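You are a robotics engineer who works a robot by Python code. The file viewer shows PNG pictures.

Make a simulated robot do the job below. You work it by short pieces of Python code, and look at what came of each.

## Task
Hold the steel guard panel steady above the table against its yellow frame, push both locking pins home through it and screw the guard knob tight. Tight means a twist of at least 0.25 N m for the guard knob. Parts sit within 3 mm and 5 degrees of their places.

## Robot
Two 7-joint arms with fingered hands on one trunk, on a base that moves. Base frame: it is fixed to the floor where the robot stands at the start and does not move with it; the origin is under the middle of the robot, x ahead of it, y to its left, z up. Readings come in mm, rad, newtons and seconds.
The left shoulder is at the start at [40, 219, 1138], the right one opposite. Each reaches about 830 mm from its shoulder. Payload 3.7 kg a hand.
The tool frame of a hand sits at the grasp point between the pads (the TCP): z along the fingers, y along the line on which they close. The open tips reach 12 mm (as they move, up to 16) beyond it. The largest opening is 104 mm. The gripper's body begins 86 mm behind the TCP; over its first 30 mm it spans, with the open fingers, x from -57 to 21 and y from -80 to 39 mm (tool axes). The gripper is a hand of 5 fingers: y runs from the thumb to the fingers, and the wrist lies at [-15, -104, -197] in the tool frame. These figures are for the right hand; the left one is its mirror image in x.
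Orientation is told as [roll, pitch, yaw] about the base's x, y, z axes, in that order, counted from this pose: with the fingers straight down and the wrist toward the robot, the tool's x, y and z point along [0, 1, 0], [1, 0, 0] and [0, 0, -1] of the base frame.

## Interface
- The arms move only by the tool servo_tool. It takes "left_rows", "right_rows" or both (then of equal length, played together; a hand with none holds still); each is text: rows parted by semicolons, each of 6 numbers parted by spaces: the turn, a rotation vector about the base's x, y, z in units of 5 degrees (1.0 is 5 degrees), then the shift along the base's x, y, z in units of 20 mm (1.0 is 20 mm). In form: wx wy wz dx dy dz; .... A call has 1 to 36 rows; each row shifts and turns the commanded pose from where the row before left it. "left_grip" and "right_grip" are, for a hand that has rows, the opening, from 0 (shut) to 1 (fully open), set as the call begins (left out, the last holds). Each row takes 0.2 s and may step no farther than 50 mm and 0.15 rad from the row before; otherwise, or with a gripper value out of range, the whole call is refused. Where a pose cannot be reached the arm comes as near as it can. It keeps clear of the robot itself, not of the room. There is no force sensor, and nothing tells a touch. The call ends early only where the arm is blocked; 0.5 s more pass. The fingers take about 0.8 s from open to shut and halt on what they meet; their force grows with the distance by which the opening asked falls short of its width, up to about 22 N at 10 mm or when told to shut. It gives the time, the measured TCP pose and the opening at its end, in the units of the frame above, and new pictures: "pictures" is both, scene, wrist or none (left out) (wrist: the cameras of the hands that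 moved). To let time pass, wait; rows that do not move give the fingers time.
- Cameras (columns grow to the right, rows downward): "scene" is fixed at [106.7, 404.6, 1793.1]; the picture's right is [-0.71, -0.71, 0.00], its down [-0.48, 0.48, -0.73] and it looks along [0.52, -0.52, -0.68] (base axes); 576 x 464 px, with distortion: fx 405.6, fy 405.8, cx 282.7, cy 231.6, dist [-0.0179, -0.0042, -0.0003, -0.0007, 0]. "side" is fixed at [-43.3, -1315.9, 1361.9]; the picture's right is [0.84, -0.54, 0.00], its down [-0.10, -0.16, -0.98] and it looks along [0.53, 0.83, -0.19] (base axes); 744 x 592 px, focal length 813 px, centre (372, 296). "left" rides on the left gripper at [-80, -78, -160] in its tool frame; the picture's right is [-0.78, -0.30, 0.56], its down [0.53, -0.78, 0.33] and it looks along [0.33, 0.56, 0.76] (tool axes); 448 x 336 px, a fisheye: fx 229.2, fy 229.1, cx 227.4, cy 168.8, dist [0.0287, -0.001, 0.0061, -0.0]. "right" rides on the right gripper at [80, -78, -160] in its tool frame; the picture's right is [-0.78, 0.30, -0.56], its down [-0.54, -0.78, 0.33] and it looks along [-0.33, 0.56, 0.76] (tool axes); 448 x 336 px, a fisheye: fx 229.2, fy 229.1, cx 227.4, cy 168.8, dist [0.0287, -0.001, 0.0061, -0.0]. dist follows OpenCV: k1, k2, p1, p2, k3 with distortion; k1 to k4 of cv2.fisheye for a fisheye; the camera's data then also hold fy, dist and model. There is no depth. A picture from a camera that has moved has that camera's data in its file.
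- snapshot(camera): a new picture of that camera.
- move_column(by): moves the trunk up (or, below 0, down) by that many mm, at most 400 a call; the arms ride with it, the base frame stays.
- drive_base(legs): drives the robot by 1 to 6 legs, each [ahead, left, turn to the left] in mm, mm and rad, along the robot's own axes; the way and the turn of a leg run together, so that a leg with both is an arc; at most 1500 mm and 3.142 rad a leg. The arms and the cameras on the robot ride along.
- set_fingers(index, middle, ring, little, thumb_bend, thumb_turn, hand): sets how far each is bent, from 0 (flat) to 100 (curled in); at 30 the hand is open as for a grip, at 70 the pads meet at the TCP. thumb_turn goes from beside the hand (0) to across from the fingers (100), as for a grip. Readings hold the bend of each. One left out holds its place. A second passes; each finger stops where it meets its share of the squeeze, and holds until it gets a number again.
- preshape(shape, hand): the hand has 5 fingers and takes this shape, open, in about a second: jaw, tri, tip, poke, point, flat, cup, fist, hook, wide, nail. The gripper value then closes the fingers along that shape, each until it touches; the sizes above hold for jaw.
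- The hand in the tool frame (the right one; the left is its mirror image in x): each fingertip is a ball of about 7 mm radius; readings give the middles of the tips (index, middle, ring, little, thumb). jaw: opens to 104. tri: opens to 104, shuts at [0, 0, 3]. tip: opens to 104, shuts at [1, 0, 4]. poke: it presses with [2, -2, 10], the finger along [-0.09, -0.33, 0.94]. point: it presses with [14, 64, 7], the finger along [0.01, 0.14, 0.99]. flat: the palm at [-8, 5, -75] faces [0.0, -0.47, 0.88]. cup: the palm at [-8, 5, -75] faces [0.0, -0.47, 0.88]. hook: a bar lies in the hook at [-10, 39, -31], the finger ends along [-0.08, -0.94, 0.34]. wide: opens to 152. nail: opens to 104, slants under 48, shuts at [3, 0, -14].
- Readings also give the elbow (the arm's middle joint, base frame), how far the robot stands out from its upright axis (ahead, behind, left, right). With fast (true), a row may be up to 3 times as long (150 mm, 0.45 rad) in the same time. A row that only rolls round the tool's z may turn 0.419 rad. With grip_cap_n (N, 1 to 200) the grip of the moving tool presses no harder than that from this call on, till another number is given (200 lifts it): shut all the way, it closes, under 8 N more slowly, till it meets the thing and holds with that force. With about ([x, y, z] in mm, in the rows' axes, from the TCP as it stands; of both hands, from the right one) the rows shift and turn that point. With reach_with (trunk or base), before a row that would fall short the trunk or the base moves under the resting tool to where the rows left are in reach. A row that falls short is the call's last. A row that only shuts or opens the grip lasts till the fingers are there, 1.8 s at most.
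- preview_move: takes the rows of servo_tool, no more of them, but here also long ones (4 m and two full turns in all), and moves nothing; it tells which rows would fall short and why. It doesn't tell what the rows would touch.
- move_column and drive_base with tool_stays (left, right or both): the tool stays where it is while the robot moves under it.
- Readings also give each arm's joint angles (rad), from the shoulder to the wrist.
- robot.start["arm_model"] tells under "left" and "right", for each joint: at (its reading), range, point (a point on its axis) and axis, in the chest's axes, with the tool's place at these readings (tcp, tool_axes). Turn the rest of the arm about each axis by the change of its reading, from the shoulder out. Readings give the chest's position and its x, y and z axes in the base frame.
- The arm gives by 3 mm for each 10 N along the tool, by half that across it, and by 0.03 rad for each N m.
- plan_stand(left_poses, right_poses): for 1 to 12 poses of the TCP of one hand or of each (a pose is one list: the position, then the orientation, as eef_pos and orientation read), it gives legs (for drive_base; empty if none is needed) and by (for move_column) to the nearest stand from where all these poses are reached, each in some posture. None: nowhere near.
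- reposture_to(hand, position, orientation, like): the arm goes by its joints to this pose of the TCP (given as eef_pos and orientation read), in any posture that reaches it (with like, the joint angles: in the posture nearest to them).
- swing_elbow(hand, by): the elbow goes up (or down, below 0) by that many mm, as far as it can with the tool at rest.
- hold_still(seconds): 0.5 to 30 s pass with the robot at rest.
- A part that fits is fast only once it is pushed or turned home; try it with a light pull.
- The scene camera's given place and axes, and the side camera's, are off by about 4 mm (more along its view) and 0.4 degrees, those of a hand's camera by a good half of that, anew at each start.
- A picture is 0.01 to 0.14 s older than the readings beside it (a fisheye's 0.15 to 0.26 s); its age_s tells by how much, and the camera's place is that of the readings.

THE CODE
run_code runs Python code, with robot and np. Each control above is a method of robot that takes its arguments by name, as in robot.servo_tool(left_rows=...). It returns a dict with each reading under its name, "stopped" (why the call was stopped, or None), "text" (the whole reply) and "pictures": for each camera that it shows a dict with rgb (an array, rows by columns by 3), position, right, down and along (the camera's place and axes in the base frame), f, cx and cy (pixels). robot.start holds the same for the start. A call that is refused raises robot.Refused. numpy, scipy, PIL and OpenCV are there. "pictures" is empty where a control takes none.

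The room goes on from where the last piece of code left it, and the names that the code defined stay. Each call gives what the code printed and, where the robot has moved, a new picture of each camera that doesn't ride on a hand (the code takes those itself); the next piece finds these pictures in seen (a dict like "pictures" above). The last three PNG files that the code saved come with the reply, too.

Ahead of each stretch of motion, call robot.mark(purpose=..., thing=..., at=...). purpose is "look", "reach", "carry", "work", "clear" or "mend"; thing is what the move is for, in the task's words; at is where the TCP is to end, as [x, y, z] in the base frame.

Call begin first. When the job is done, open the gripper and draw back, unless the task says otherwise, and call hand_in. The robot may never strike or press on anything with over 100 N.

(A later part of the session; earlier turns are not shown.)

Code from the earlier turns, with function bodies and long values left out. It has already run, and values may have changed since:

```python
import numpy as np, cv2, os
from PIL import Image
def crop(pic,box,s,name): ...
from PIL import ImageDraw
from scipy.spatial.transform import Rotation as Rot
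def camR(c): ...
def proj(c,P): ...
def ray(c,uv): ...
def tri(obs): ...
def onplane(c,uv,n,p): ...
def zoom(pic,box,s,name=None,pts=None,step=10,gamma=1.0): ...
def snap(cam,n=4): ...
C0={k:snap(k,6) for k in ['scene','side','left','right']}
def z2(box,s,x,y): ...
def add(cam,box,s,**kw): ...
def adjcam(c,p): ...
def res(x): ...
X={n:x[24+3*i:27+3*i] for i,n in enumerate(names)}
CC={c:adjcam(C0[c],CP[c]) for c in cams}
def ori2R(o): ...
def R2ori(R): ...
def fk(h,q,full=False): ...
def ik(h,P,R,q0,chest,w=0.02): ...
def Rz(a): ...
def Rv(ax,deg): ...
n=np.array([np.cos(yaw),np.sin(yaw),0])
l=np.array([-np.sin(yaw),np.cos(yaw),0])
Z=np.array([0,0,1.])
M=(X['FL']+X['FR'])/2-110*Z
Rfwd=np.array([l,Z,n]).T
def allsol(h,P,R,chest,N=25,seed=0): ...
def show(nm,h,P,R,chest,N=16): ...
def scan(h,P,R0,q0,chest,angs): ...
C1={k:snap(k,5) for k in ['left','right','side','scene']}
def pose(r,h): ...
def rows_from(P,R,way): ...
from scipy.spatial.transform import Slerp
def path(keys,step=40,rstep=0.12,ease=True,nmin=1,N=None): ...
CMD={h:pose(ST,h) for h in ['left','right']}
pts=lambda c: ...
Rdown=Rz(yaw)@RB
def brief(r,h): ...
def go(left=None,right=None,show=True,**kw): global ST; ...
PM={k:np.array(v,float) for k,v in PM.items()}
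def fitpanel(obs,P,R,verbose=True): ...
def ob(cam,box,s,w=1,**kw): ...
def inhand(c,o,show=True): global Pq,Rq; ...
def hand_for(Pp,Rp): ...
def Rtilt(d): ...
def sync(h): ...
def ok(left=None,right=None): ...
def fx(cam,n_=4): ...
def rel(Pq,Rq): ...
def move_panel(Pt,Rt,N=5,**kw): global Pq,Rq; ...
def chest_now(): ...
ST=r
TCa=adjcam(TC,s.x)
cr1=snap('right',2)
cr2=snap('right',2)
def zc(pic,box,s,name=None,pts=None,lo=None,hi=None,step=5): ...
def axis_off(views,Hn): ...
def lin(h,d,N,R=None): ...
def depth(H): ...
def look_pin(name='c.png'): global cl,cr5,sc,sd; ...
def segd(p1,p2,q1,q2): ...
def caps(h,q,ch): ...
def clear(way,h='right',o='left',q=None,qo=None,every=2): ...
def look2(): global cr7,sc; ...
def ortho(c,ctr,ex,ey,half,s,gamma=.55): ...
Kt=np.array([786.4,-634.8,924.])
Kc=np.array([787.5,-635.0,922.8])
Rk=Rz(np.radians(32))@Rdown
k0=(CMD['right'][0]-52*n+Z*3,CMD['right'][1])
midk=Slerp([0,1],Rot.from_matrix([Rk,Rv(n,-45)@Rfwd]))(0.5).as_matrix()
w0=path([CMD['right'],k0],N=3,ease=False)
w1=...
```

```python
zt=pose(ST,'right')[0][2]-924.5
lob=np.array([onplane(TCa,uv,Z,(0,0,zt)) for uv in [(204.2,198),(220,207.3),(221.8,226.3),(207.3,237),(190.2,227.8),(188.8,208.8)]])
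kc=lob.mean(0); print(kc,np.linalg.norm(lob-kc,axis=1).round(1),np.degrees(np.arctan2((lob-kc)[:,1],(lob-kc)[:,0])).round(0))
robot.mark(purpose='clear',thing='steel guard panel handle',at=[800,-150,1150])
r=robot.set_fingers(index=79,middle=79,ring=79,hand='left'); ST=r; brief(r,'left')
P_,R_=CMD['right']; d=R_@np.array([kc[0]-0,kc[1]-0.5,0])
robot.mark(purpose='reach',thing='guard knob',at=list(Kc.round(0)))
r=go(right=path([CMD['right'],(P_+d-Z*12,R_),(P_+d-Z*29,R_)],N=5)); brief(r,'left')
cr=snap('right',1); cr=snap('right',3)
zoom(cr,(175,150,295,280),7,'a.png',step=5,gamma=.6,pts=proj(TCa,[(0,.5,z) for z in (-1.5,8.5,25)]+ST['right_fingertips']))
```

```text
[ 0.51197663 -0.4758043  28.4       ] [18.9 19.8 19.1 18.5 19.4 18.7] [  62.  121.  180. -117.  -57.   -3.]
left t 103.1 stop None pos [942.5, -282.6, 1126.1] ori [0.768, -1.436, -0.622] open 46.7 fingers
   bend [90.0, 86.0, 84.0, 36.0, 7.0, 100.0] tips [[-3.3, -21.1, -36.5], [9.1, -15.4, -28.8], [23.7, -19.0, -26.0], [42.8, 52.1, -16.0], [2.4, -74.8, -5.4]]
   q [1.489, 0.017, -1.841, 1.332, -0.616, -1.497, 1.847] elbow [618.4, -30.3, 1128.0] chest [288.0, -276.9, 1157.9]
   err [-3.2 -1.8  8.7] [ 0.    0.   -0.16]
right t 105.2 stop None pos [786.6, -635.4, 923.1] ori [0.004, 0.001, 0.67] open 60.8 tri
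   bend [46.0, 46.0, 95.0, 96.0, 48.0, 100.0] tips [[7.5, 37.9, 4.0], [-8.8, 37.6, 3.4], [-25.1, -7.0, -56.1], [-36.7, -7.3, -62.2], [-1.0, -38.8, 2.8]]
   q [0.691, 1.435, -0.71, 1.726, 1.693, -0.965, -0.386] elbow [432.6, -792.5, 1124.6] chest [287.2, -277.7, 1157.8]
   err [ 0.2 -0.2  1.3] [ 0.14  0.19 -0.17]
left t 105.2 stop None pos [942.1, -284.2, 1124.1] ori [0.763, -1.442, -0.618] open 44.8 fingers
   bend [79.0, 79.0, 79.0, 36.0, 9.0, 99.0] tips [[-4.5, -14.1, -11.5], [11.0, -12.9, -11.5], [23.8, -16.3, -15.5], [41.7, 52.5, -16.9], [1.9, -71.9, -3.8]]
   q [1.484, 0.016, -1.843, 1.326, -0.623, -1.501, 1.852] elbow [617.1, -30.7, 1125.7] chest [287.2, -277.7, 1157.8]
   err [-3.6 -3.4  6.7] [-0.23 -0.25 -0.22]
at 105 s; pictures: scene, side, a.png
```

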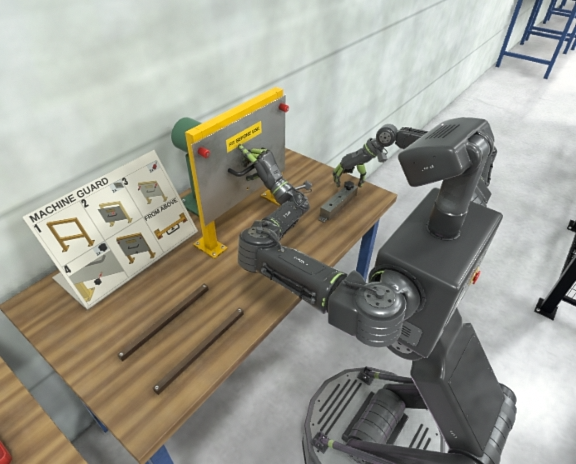

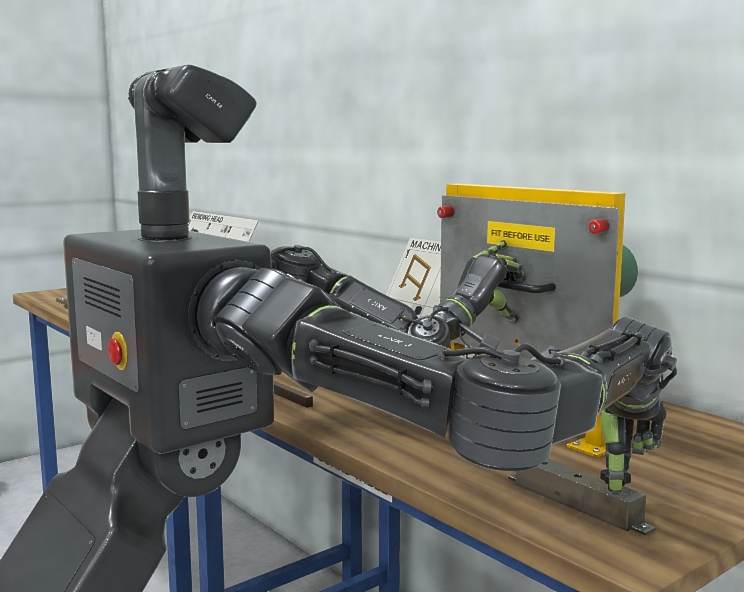

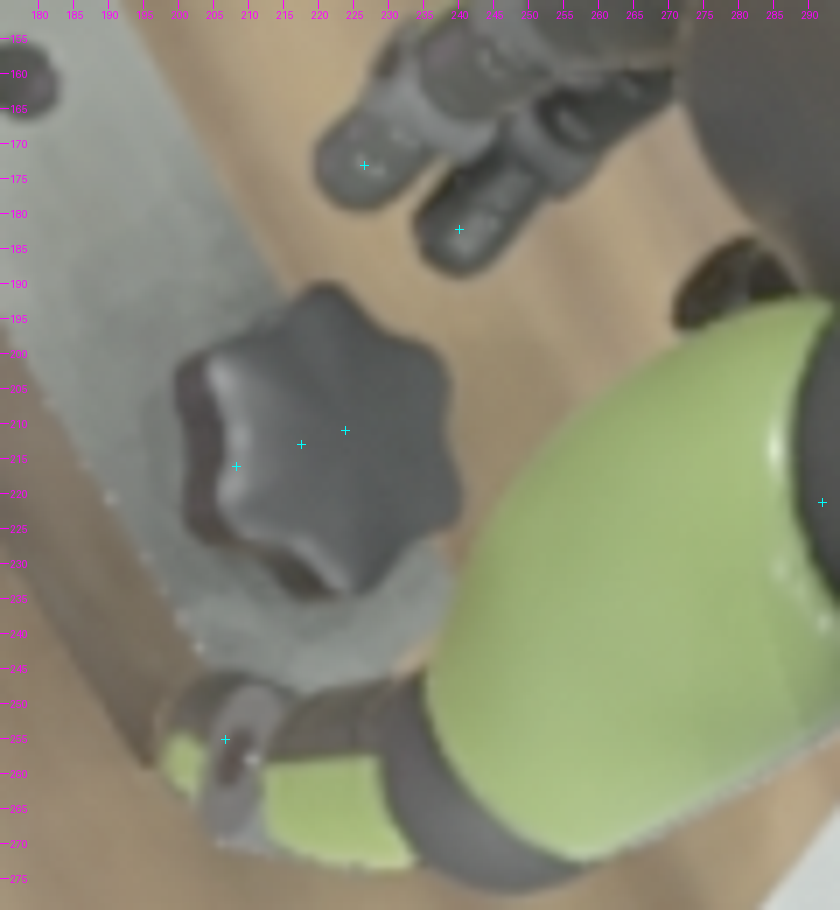

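```python
robot.mark(purpose='clear',thing='steel guard panel handle',at=[800,-150,1150])
wl=lin('left',-19*n-Z*3,3); wr=lin('right',-Z*1.2,3)
r=go(left=wl,right=wr)
r=robot.set_fingers(index=45,middle=45,ring=45,hand='left'); ST=r
robot.mark(purpose='reach',thing='guard knob',at=list(Kc.round(0)))
r=go(right=[CMD['right']],right_grip=0); brief(r,'left')
cr=snap('right',1); cr=snap('right',3); cl=snap('left',2)
zoom(cr,(175,150,295,280),7,'a.png',step=5,gamma=.6,pts=proj(TCa,[(0,.5,z) for z in (-1.5,8.5,25)]+ST['right_fingertips']))
zoom(cl,(100,0,448,336),3,'b.png',step=20,gamma=.7)
```

```text
left t 106.3 stop None pos [927.5, -283.6, 1116.9] ori [0.767, -1.435, -0.62] open 44.8 fingers
   bend [79.0, 79.0, 78.0, 36.0, 12.0, 99.0] tips [[-4.9, -10.6, -12.1], [9.3, -9.3, -13.8], [24.4, -10.6, -14.8], [41.7, 52.5, -16.9], [2.3, -70.5, -3.6]]
   q [1.487, 0.037, -1.836, 1.412, -0.621, -1.545, 1.806] elbow [614.1, -23.9, 1113.4] chest [289.0, -278.3, 1148.1]
   err [ 0.6 -0.6  2.5] [ 0.03  0.05 -0.11]
right t 106.3 stop None pos [787.5, -634.4, 920.8] ori [0.004, 0.003, 0.67] open 60.8 tri
   bend [46.0, 46.0, 95.0, 96.0, 48.0, 100.0] tips [[7.5, 37.9, 4.0], [-8.8, 37.6, 3.4], [-25.1, -7.0, -56.1], [-36.7, -7.3, -62.2], [-1.0, -38.8, 2.8]]
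   q [0.737, 1.445, -0.74, 1.733, 1.702, -0.979, -0.377] elbow [432.0, -794.8, 1116.3] chest [289.0, -278.3, 1148.1]
   err [1.1 0.8 0.2] [ 0.07  0.28 -0.17]
right t 109.5 stop None pos [785.7, -635.3, 921.7] ori [0.004, 0.001, 0.67] open 30.4 tri
   bend [59.0, 60.0, 98.0, 99.0, 57.0, 100.0] tips [[8.0, 21.8, 3.9], [-9.8, 20.9, 2.9], [-25.5, -6.6, -59.8], [-35.9, -7.8, -66.0], [0.3, -24.3, 3.1]]
   q [0.737, 1.443, -0.74, 1.731, 1.702, -0.981, -0.379] elbow [432.8, -795.1, 1122.2] chest [286.4, -278.5, 1146.9]
   err [-0.7 -0.1  1.1] [ 0.14  0.19 -0.17]
left t 109.5 stop None pos [921.1, -285.1, 1118.7] ori [0.842, -1.444, -0.698] open 99.7 fingers
   bend [41.0, 42.0, 45.0, 36.0, 12.0, 98.0] tips [[-4.0, 45.7, 3.9], [10.5, 43.3, 3.9], [27.1, 40.0, 0.1], [41.7, 52.5, -16.9], [2.3, -70.5, -3.6]]
   q [1.485, 0.035, -1.841, 1.415, -0.635, -1.553, 1.808] elbow [617.8, -23.5, 1115.4] chest [286.4, -278.5, 1146.9]
   err [-5.8 -2.1  4.3] [ 0.16 -0.7  -0.31]
at 109 s; pictures: scene, side, a.png, b.png
```

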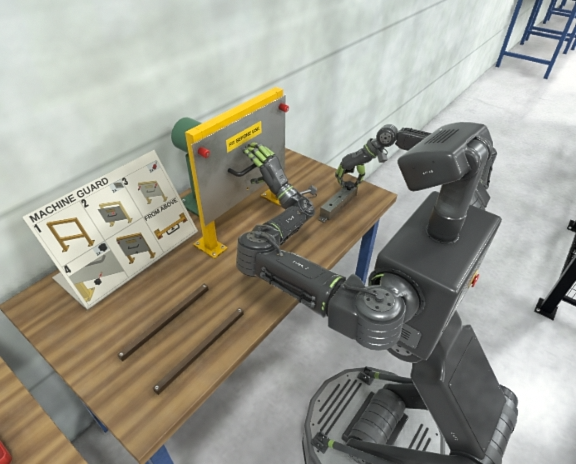

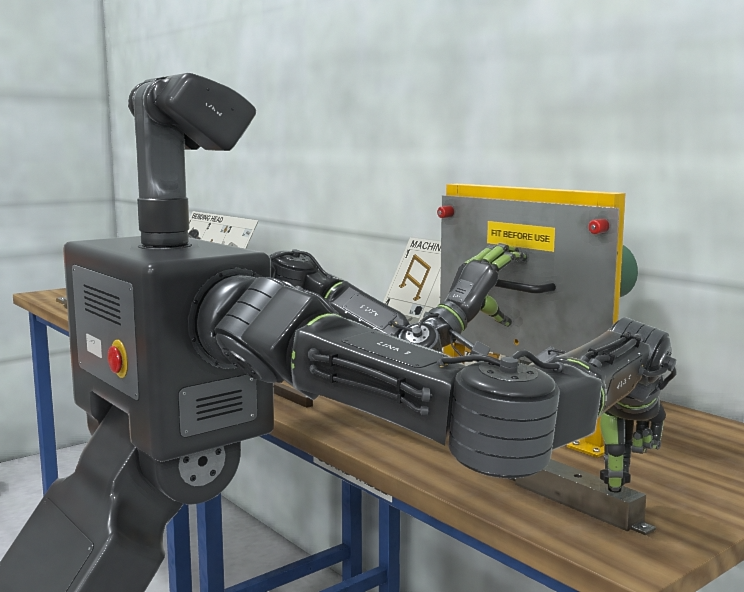

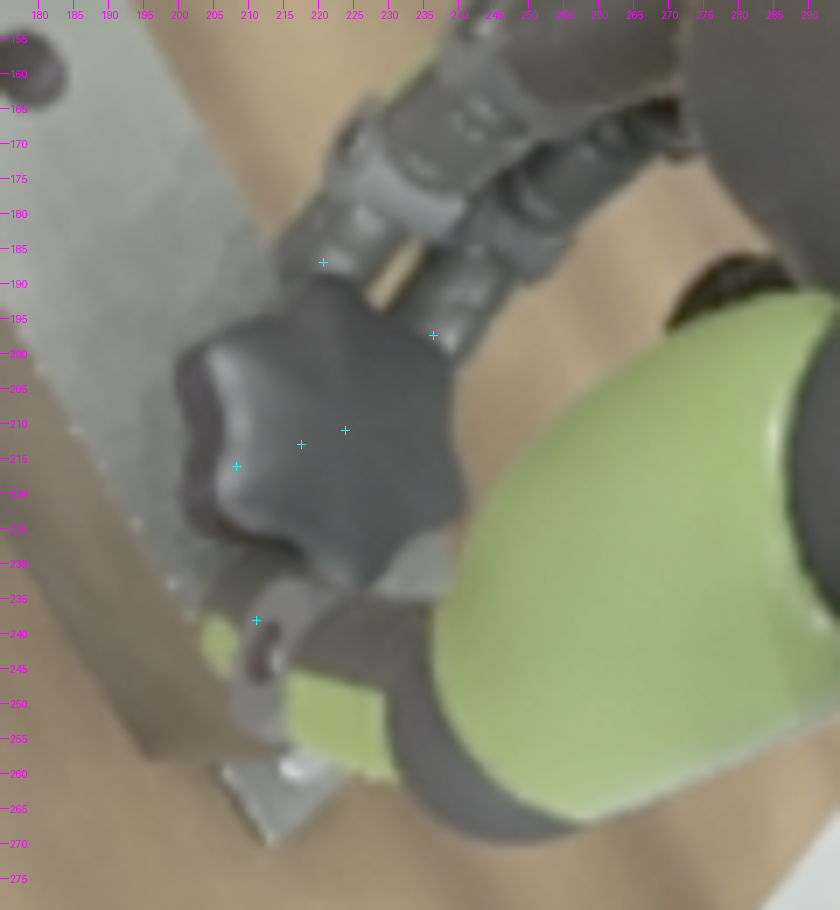

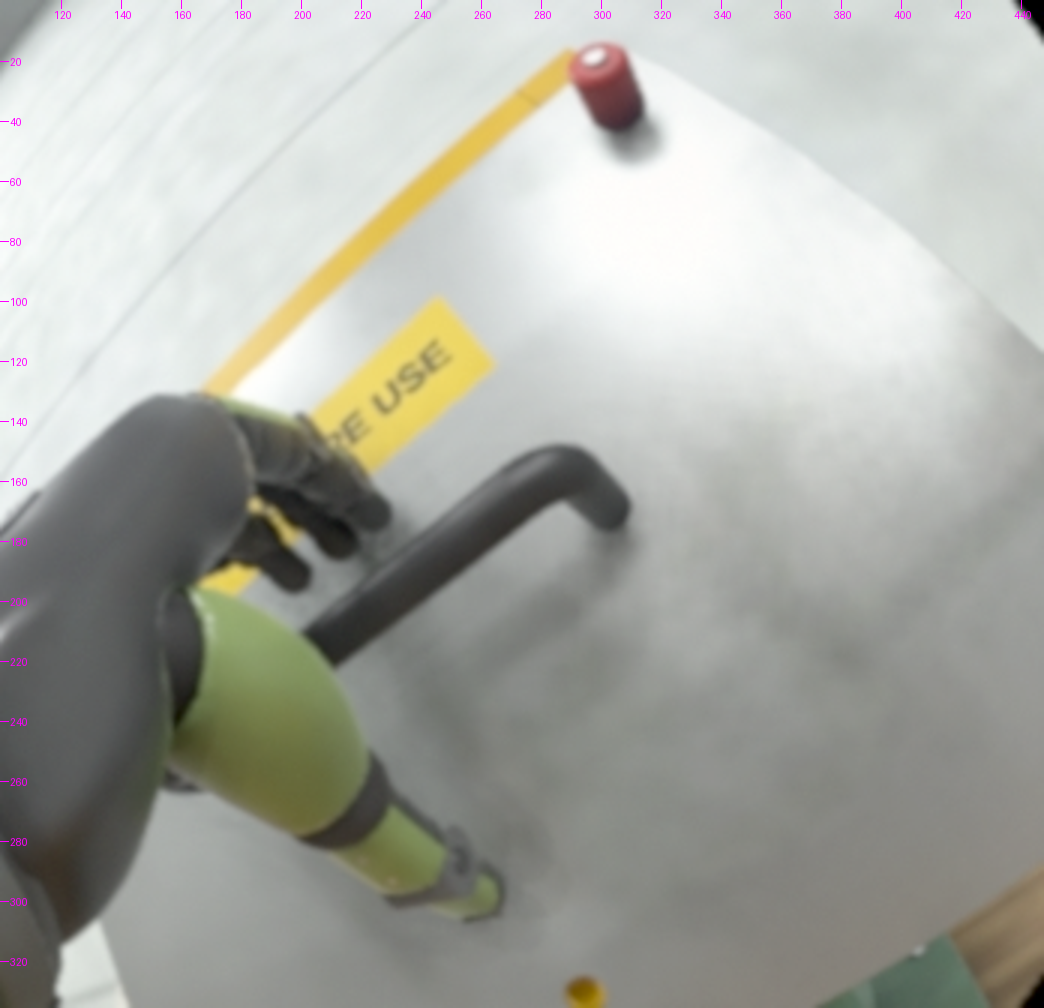

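```python
TL=dict(cl); TL.pop('rgb'); Ph,Rh=pose(ST,'left'); 
def camL(P_,R_):
    c=dict(TL); c['position']=P_+R_@np.array([-80,-78,-160.]); c['right'],c['down'],c['along']=(camR(cl)@Rh)@R_.T; return c
for Pk,yw,pt in [((780,20,1130),-35,30),((780,20,1130),-45,35),((790,0,1110),-40,25),((780,30,1130),-25,35)]:
    R_=Rz(np.radians(yw))@Rv(l,pt)@Rfwd; P_=np.array(Pk,float); c=camL(P_,R_)
    q,ep,er=ik('left',P_,R_,ST['left_joint angles'],chest_now())
    print(Pk,yw,pt,proj(c,X['FK']).round(0),np.linalg.norm(c['position']-X['FK']).round(0),q.round(2),round(ep,1),caps('left',q,chest_now())['fore'][0].round(0))
```

```text
(780, 20, 1130) -35 30 [[384. 174.]] 486.0 [ 0.72  1.38 -0.67  2.06 -0.47  0.    1.94] 0.0 [ 325.  259. 1104.]
(780, 20, 1130) -45 35 [[353. 174.]] 507.0 [ 1.44  1.4  -1.39  1.91 -0.06  0.28  1.64] 0.0 [ 338.  261. 1142.]
(790, 0, 1110) -40 25 [[372. 187.]] 467.0 [ 0.91  1.33 -0.98  2.05 -1.57 -0.19  2.98] 9.6 [ 346.  256. 1100.]
(780, 30, 1130) -25 35 [[405. 150.]] 474.0 [ 1.83  1.45 -1.81  2.17 -0.11 -0.28  1.71] 0.0 [ 321.  262. 1158.]
at 109 s; pictures: none, as the robot has not moved
```

```python
Pl,Rl=CMD['left']; Rpark=Rz(np.radians(-25))@Rv(l,25)@Rfwd; Ppark=np.array([770,-10,1135.])
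k1=(Pl-65*n+Z*3,Rl)
wl=path([CMD['left'],k1],N=5,ease=False)+path([k1,(np.array([815,-190,1130.]),Slerp([0,1],Rot.from_matrix([Rl,Rpark]))(0.35).as_matrix()),(Ppark,Rpark)],N=9)
Pr,Rr=CMD['right']
wr=[(Pr+Z*k,Rr) for k in (1,4,10,18,27,36,45,53,60,66,70,73,75,76)]
robot.mark(purpose='carry',thing='guard knob',at=list((X['FK']-40*n).round(0)))
if ok(left=wl,right=wr):
    r=go(left=wl,right=wr)
    cr=snap('right',1); cr=snap('right',3); sd=fx('side',5); sc=fx('scene',5)
    zoom(cr,(175,170,265,250),9,'a.png',step=5,gamma=.6,pts=proj(TCa,[(0,.5,z) for z in (-1.5,8.5,25,35,45)]))
    Pr_=pose(ST,'right')[0]
    zoom(sd,(585,385,655,485),9,'b.png',step=5,gamma=.7,pts=proj(sd,[Pr_-Z*k for k in (0,10,20,30,40,50)]))
    zoom(sd,(430,180,640,410),5,'c.png',pts=proj(sd,[M-1.5*n+Rfwd@v for v in PM.values()]))
```

```text
left t 113.5 stop None pos [771.4, -10.4, 1134.7] ori [0.005, -1.132, -0.325] open 96.1 fingers
   bend [44.0, 43.0, 45.0, 36.0, 12.0, 98.0] tips [[-3.6, 40.9, 3.7], [9.6, 40.5, 4.2], [27.1, 40.0, 0.1], [41.7, 52.5, -16.9], [2.3, -70.5, -3.6]]
   q [1.682, 1.395, -1.799, 2.279, -0.668, -0.543, 2.152] elbow [341.8, 263.5, 1155.2] chest [287.4, -276.0, 1151.8]
   err [ 1.4 -0.4 -0.3] [0.16 0.1  0.08]
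right t 113.5 stop None pos [788.2, -634.9, 997.8] ori [0.002, 0.003, 0.67] open 29.7 tri
   bend [59.0, 60.0, 100.0, 100.0, 57.0, 100.0] tips [[8.0, 21.8, 3.9], [-9.8, 20.9, 2.9], [-24.8, -4.3, -65.5], [-36.8, -5.3, -69.9], [0.3, -24.3, 3.1]]
   q [0.819, 1.414, -0.581, 1.721, 1.698, -1.215, -0.325] elbow [439.9, -790.4, 1123.7] chest [287.4, -276.0, 1151.8]
   err [1.8 0.3 1.2] [-0.02  0.21 -0.17]
at 113 s; pictures: scene, side, a.png, b.png, c.png
```

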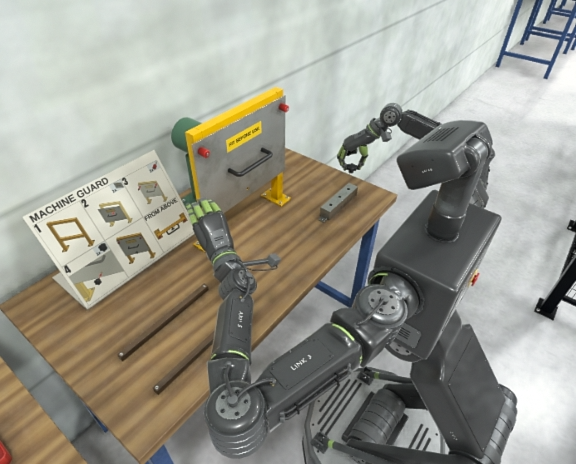

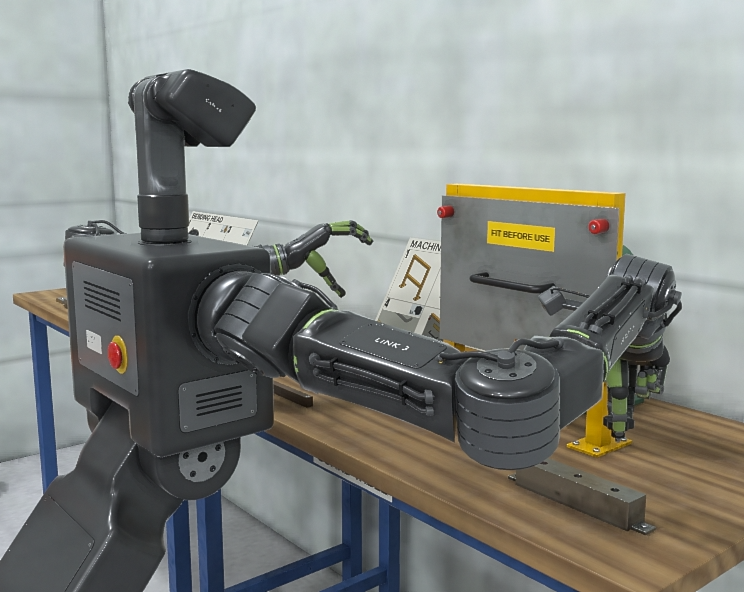

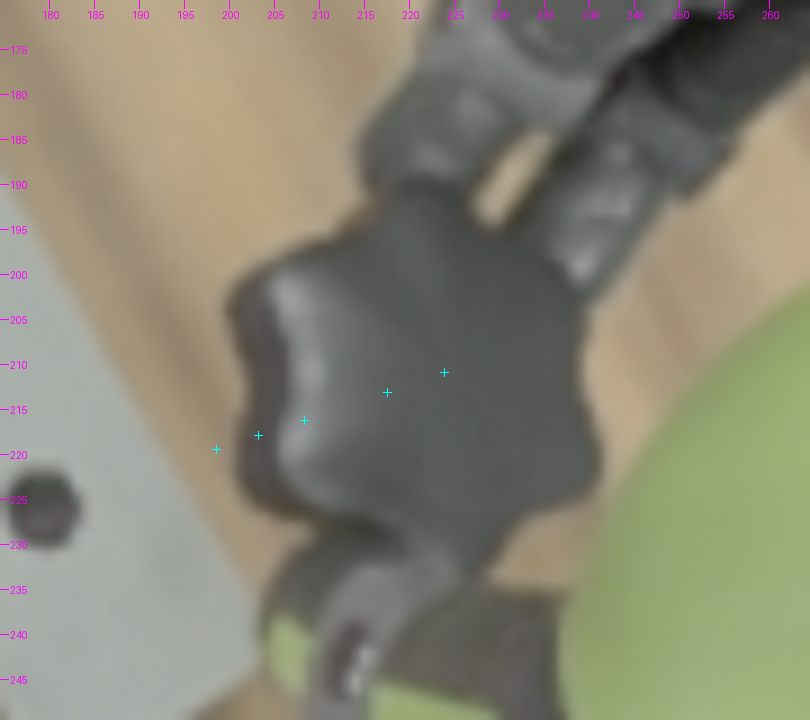

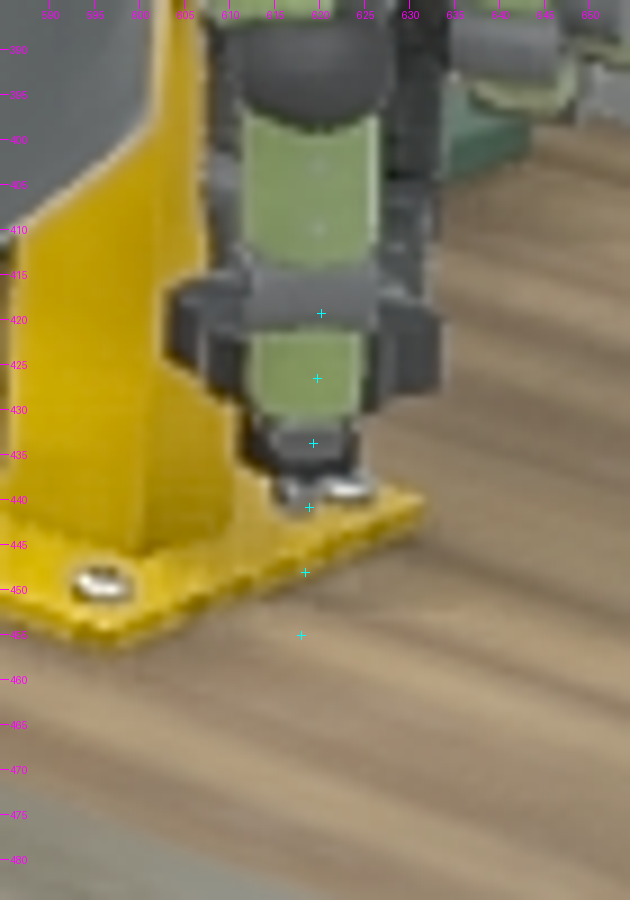

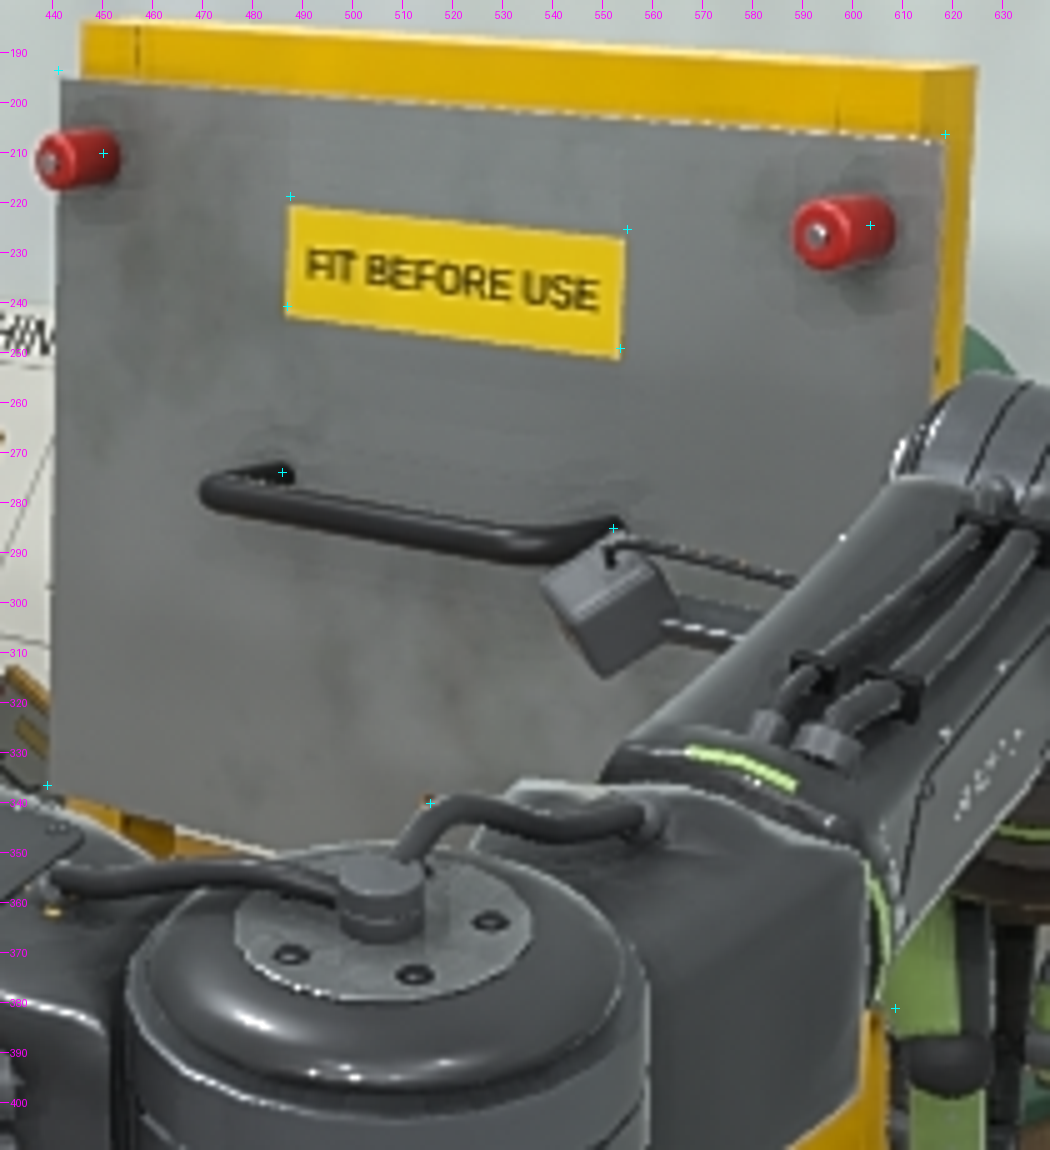

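```python
sd=fx('side',10); sc=fx('scene',10); cl=snap('left',8)
ims=[zc(sd,(432,186,456,210),20,pts=proj(sd,[M-1.5*n+Rfwd@PM['cTL']])),zc(sd,(606,196,630,220),20,pts=proj(sd,[M-1.5*n+Rfwd@PM['cTR']])),zc(sd,(428,326,452,350),20,pts=proj(sd,[M-1.5*n+Rfwd@PM['cBL']]))]
Image.fromarray(np.hstack([np.array(i) for i in ims])).save('a.png')
zoom(sc,(180,80,310,240),7,'b.png',pts=proj(sc,[M-1.5*n+Rfwd@v for v in PM.values()]))
u=proj(cl,X['FK'])[0]; print(u)
i1=zc(cl,(int(u[0])-12,int(u[1])-12,int(u[0])+12,int(u[1])+12),24); i2=zc(sc,(235,175,259,199),24,pts=proj(sc,[X['FK']]))
Image.fromarray(np.hstack([np.array(i1),np.array(i2)])).save('c.png')
```

```text
[403.74828035 185.37876667]
at 113 s; pictures: a.png, b.png, c.png
```

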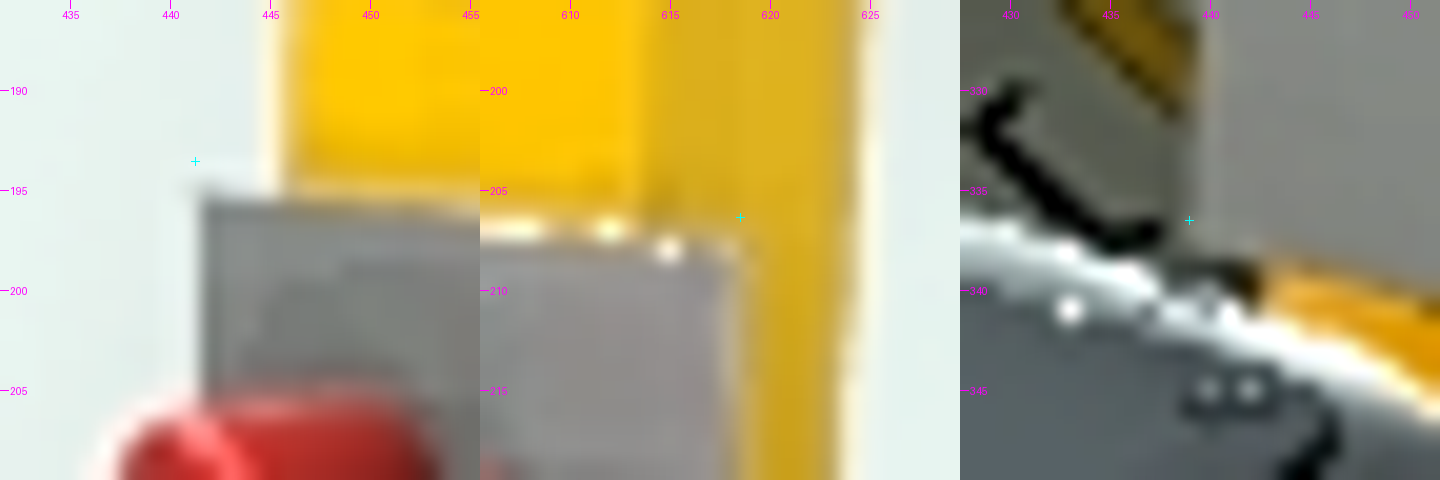

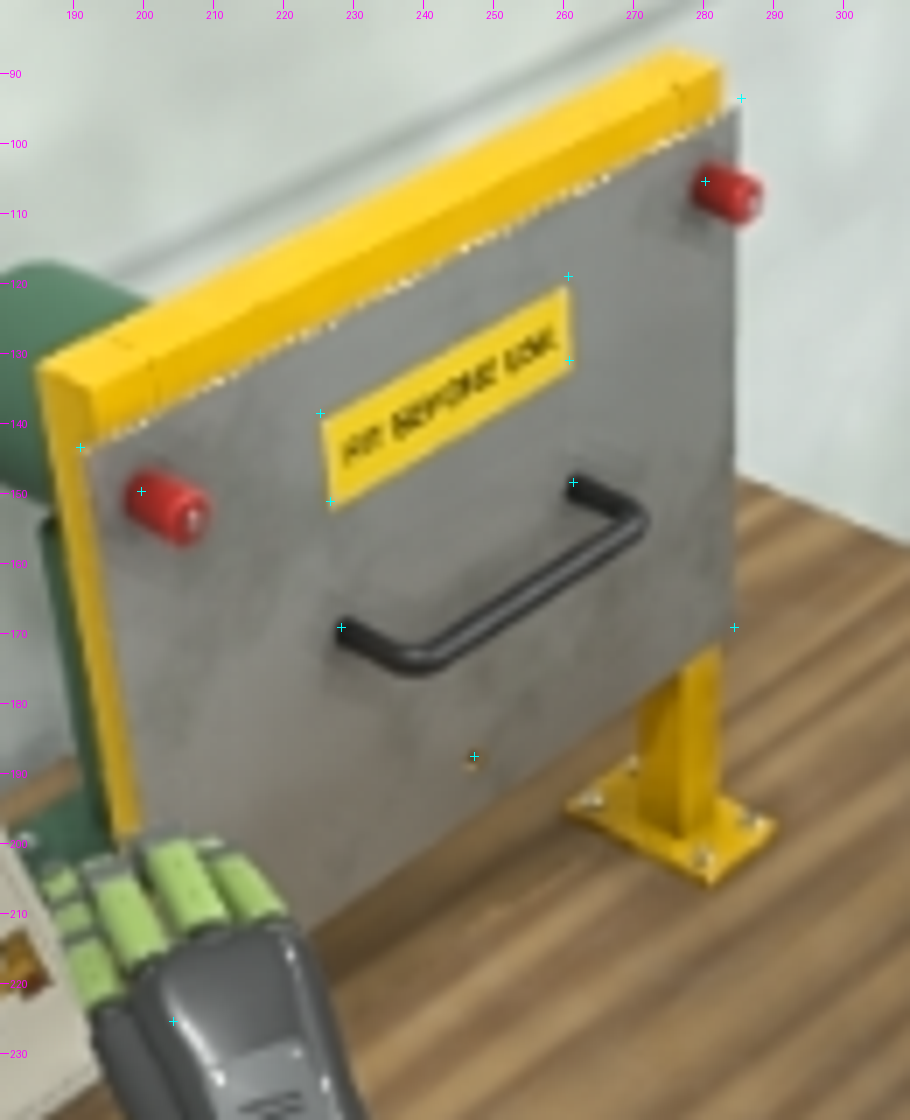

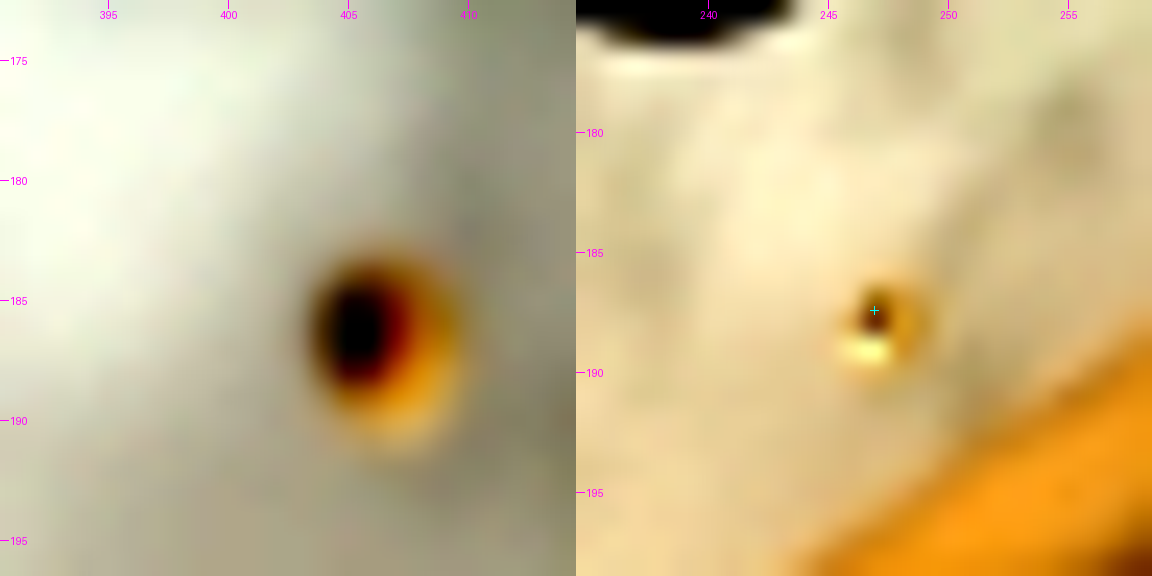

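```python
def Rr_(a): return Rv(n,a)@Rfwd
FK_=X['FK']
A0=-265
keys=[CMD['right'],(np.array([830,-540,1060.]),Slerp([0,1],Rot.from_matrix([CMD['right'][1],Rr_(-100)]))(0.6).as_matrix()),(np.array([852,-440,1065.]),Rr_(-120)),(np.array([858,-340,1035.]),Rr_(-190)),(FK_-70*n,Rr_(A0))]
wK=path(keys,step=35,rstep=0.135); print(len(wK))
print(ok(right=wK))
qq=clear(wK,every=3)
ins=path([wK[-1],(FK_-30*n,Rr_(A0))],N=2)
stroke=[(FK_-28*n,Rr_(a)) for a in np.linspace(A0,-75,9)[1:]]
clear(ins+stroke,q=qq,every=1)
print(robot.preview_move(right_rows=rows_from(*CMD['right'],wK[1::2]+[wK[-1]]+ins+stroke))['text'])
```

```text
37
Traceback (most recent call last):
  File "code69", line 7, in <module>
    print(ok(right=wK))
          ~~^^^^^^^^^^
  File "code32", line 12, in ok
    t=robot.preview_move(**a)['text']; g=t.startswith('every row is in reach')
      ~~~~~~~~~~~~~~~~~~^^^^^
Refused: the rows must be a list of 1 to 36 entries
at 113 s; pictures: none, as the robot has not moved
```

```python
wK=path(keys,step=35,rstep=0.135,N=36)
def maxstep(h,w):
    P_,R_=CMD[h]; a=b=0
    for P2,R2 in w: a=max(a,np.linalg.norm(P2-P_)); b=max(b,Rot.from_matrix(R2@R_.T).magnitude()); P_,R_=P2,R2
    return round(a,1),round(b,3)
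print(maxstep('right',wK),ok(right=wK))
qq=clear(wK,every=3)
ins=path([wK[-1],(FK_-30*n,Rr_(A0))],N=2)
stroke=[(FK_-28*n,Rr_(a)) for a in np.linspace(A0,-75,9)[1:]]
clear(ins+stroke,q=qq,every=1)
print(robot.preview_move(right_rows=rows_from(*CMD['right'],wK[1::2]+ins+stroke))['text'])
```

```text
(np.float64(16.1), 0.136) True
0 [ 789. -632. 1001.] [ 0.81  1.43 -0.58  1.75  1.69 -1.18 -0.35] el [ 439. -792. 1126.] 314 ('up', 'up') 0.0
3 [ 805. -602. 1029.] [ 0.8   1.46 -0.56  1.92  1.57 -1.   -0.46] el [ 432. -795. 1133.] 314 ('up', 'up') 0.0
6 [ 820. -568. 1052.] [ 0.76  1.49 -0.57  2.07  1.39 -0.77 -0.6 ] el [ 426. -796. 1137.] 314 ('up', 'up') 0.0
9 [ 833. -530. 1061.] [ 0.71  1.46 -0.61  2.16  1.16 -0.57 -0.76] el [ 430. -795. 1128.] 314 ('up', 'up') 0.0
12 [ 844. -488. 1064.] [ 0.75  1.33 -0.67  2.19  1.   -0.58 -1.06] el [ 457. -783. 1100.] 314 ('up', 'up') 0.0
15 [ 851. -445. 1065.] [ 0.82  1.24 -0.78  2.18  0.92 -0.55 -1.43] el [ 479. -770. 1083.] 314 ('up', 'up') 0.0
18 [ 854. -408. 1061.] [ 1.    1.05 -0.91  2.2   0.79 -0.95 -1.62] el [ 533. -736. 1071.] 314 ('up', 'up') 0.0
21 [ 856. -373. 1049.] [ 1.17  0.83 -1.09  2.18  0.63 -1.35 -1.76] el [ 589. -683. 1071.] 289 ('hand', 'fing') 0.0
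24 [ 858. -344. 1036.] [ 1.29  0.62 -1.3   2.09  0.49 -1.64 -1.91] el [ 629. -626. 1082.] 247 ('fore', 'cam') 0.0
27 [ 860. -321. 1028.] [ 1.38  0.44 -1.5   1.97  0.39 -1.85 -2.08] el [ 653. -572. 1098.] 189 ('fore', 'cam') 0.0
30 [ 863. -301. 1019.] [ 1.48  0.28 -1.74  1.82  0.36 -1.99 -2.23] el [ 666. -520. 1121.] 152 ('fore', 'cam') 0.0
33 [ 867. -286. 1012.] [ 1.7   0.04 -2.16  1.68  0.59 -1.99 -2.21] el [ 666. -449. 1183.] 148 ('fore', 'cam') 0.0
35 [ 868. -281. 1009.] [ 1.74 -0.04 -2.28  1.63  0.64 -1.99 -2.24] el [ 661. -424. 1192.] 155 ('fore', 'cam') 0.0
0 [ 888. -279. 1009.] [ 1.73 -0.05 -2.29  1.55  0.63 -1.93 -2.28] el [ 661. -422. 1190.] 162 ('fore', 'cam') 0.0
1 [ 908. -277. 1009.] [ 1.72 -0.05 -2.29  1.47  0.62 -1.87 -2.31] el [ 660. -420. 1187.] 155 ('fore', 'fing') 0.0
2 [ 910. -277. 1009.] [ 1.72  0.06 -2.11  1.54  0.64 -1.75 -2.11] el [ 666. -455. 1188.] 139 ('fore', 'fing') 0.0
3 [ 910. -277. 1009.] [ 1.69  0.2  -1.94  1.64  0.65 -1.61 -1.91] el [ 668. -497. 1183.] 148 ('fore', 'fing') 0.0
4 [ 910. -277. 1009.] [ 1.64  0.35 -1.8   1.73  0.64 -1.43 -1.71] el [ 664. -543. 1168.] 177 ('fore', 'fing') 0.0
5 [ 910. -277. 1009.] [ 1.55  0.5  -1.66  1.81  0.6  -1.2  -1.51] el [ 653. -588. 1143.] 209 ('hand', 'fing') 0.0
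6 [ 910. -277. 1009.] [ 1.41  0.62 -1.52  1.86  0.52 -0.95 -1.29] el [ 635. -625. 1109.] 217 ('hand', 'fing') 0.0
7 [ 910. -277. 1009.] [ 1.19  0.7  -1.33  1.87  0.37 -0.68 -1.05] el [ 610. -649. 1062.] 215 ('hand', 'fing') 0.0
8 [ 910. -277. 1009.] [ 0.87  0.67 -1.02  1.85  0.2  -0.44 -0.84] el [ 575. -647.  993.] 217 ('hand', 'fing') 0.0
9 [ 910. -277. 1009.] [ 0.56  0.5  -0.68  1.79  0.13 -0.19 -0.76] el [ 531. -608.  919.] 221 ('hand', 'fing') 0.0
every row is in reach
right fingertips at the last pose, as now bent (base frame): [[912.0, -253.0, 1009.0], [912.0, -259.0, 1026.0], [848.0, -295.0, 1034.0], [843.0, -299.0, 1045.0], [916.0, -299.0, 1004.0]]
at 113 s; pictures: scene, side
```

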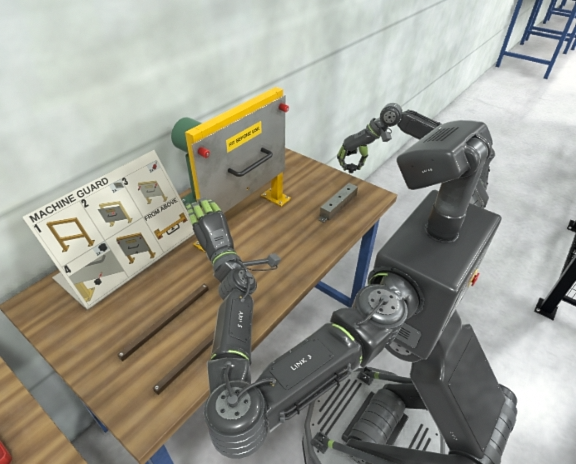

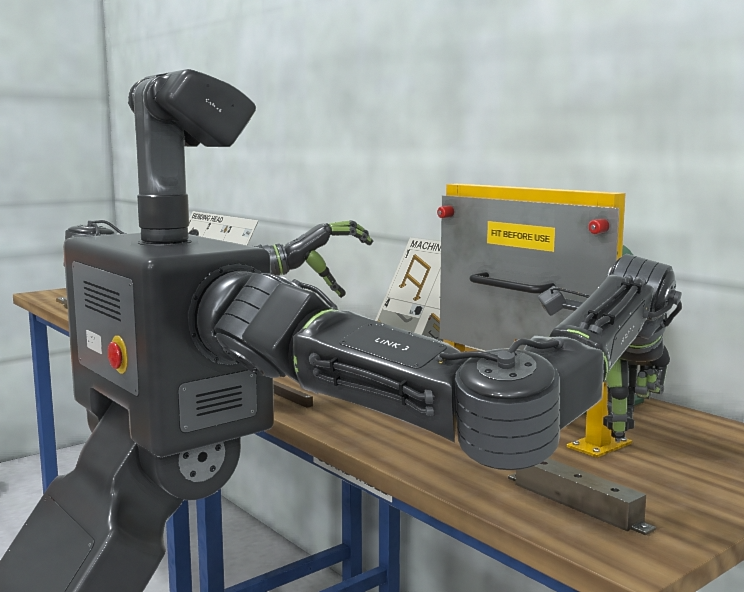

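```python
robot.mark(purpose='carry',thing='guard knob',at=list((FK_-30*n).round(0)))
r=go(right=wK); print(depth(FK_))
cr=snap('right',1); cr=snap('right',6); sd=fx('side',8); sc=fx('scene',4); cl=snap('left',6)
axK=[FK_-d*n for d in (0,10,20,30,40,50,60,70)]
zoom(cr,(170,175,260,255),11,'a.png',step=5,gamma=.7,pts=proj(TCa,[(0,0,z) for z in (-2,31,70)]))
zc(sd,(470,318,530,368),18,'b.png',proj(sd,axK))
zc(cl,(380,160,448,230),14,'c.png',proj(cl,axK))
```

```text
right t 121.7 stop None pos [868.6, -281.0, 1009.9] ori [1.568, 0.082, -1.459] open 28.1 tri
   bend [59.0, 60.0, 100.0, 100.0, 56.0, 100.0] tips [[9.2, 20.6, 4.7], [-9.2, 20.5, 4.2], [-24.9, -3.4, -64.5], [-36.6, -4.8, -71.3], [0.3, -24.3, 3.1]]
   q [1.731, -0.01, -2.231, 1.644, 0.606, -2.012, -2.288] elbow [662.6, -432.0, 1184.9] chest [287.8, -270.9, 1144.4]
   err [0.2 0.3 0.8] [-0.32  0.12 -0.14]
69.8
at 122 s; pictures: scene, side, a.png, b.png, c.png
```

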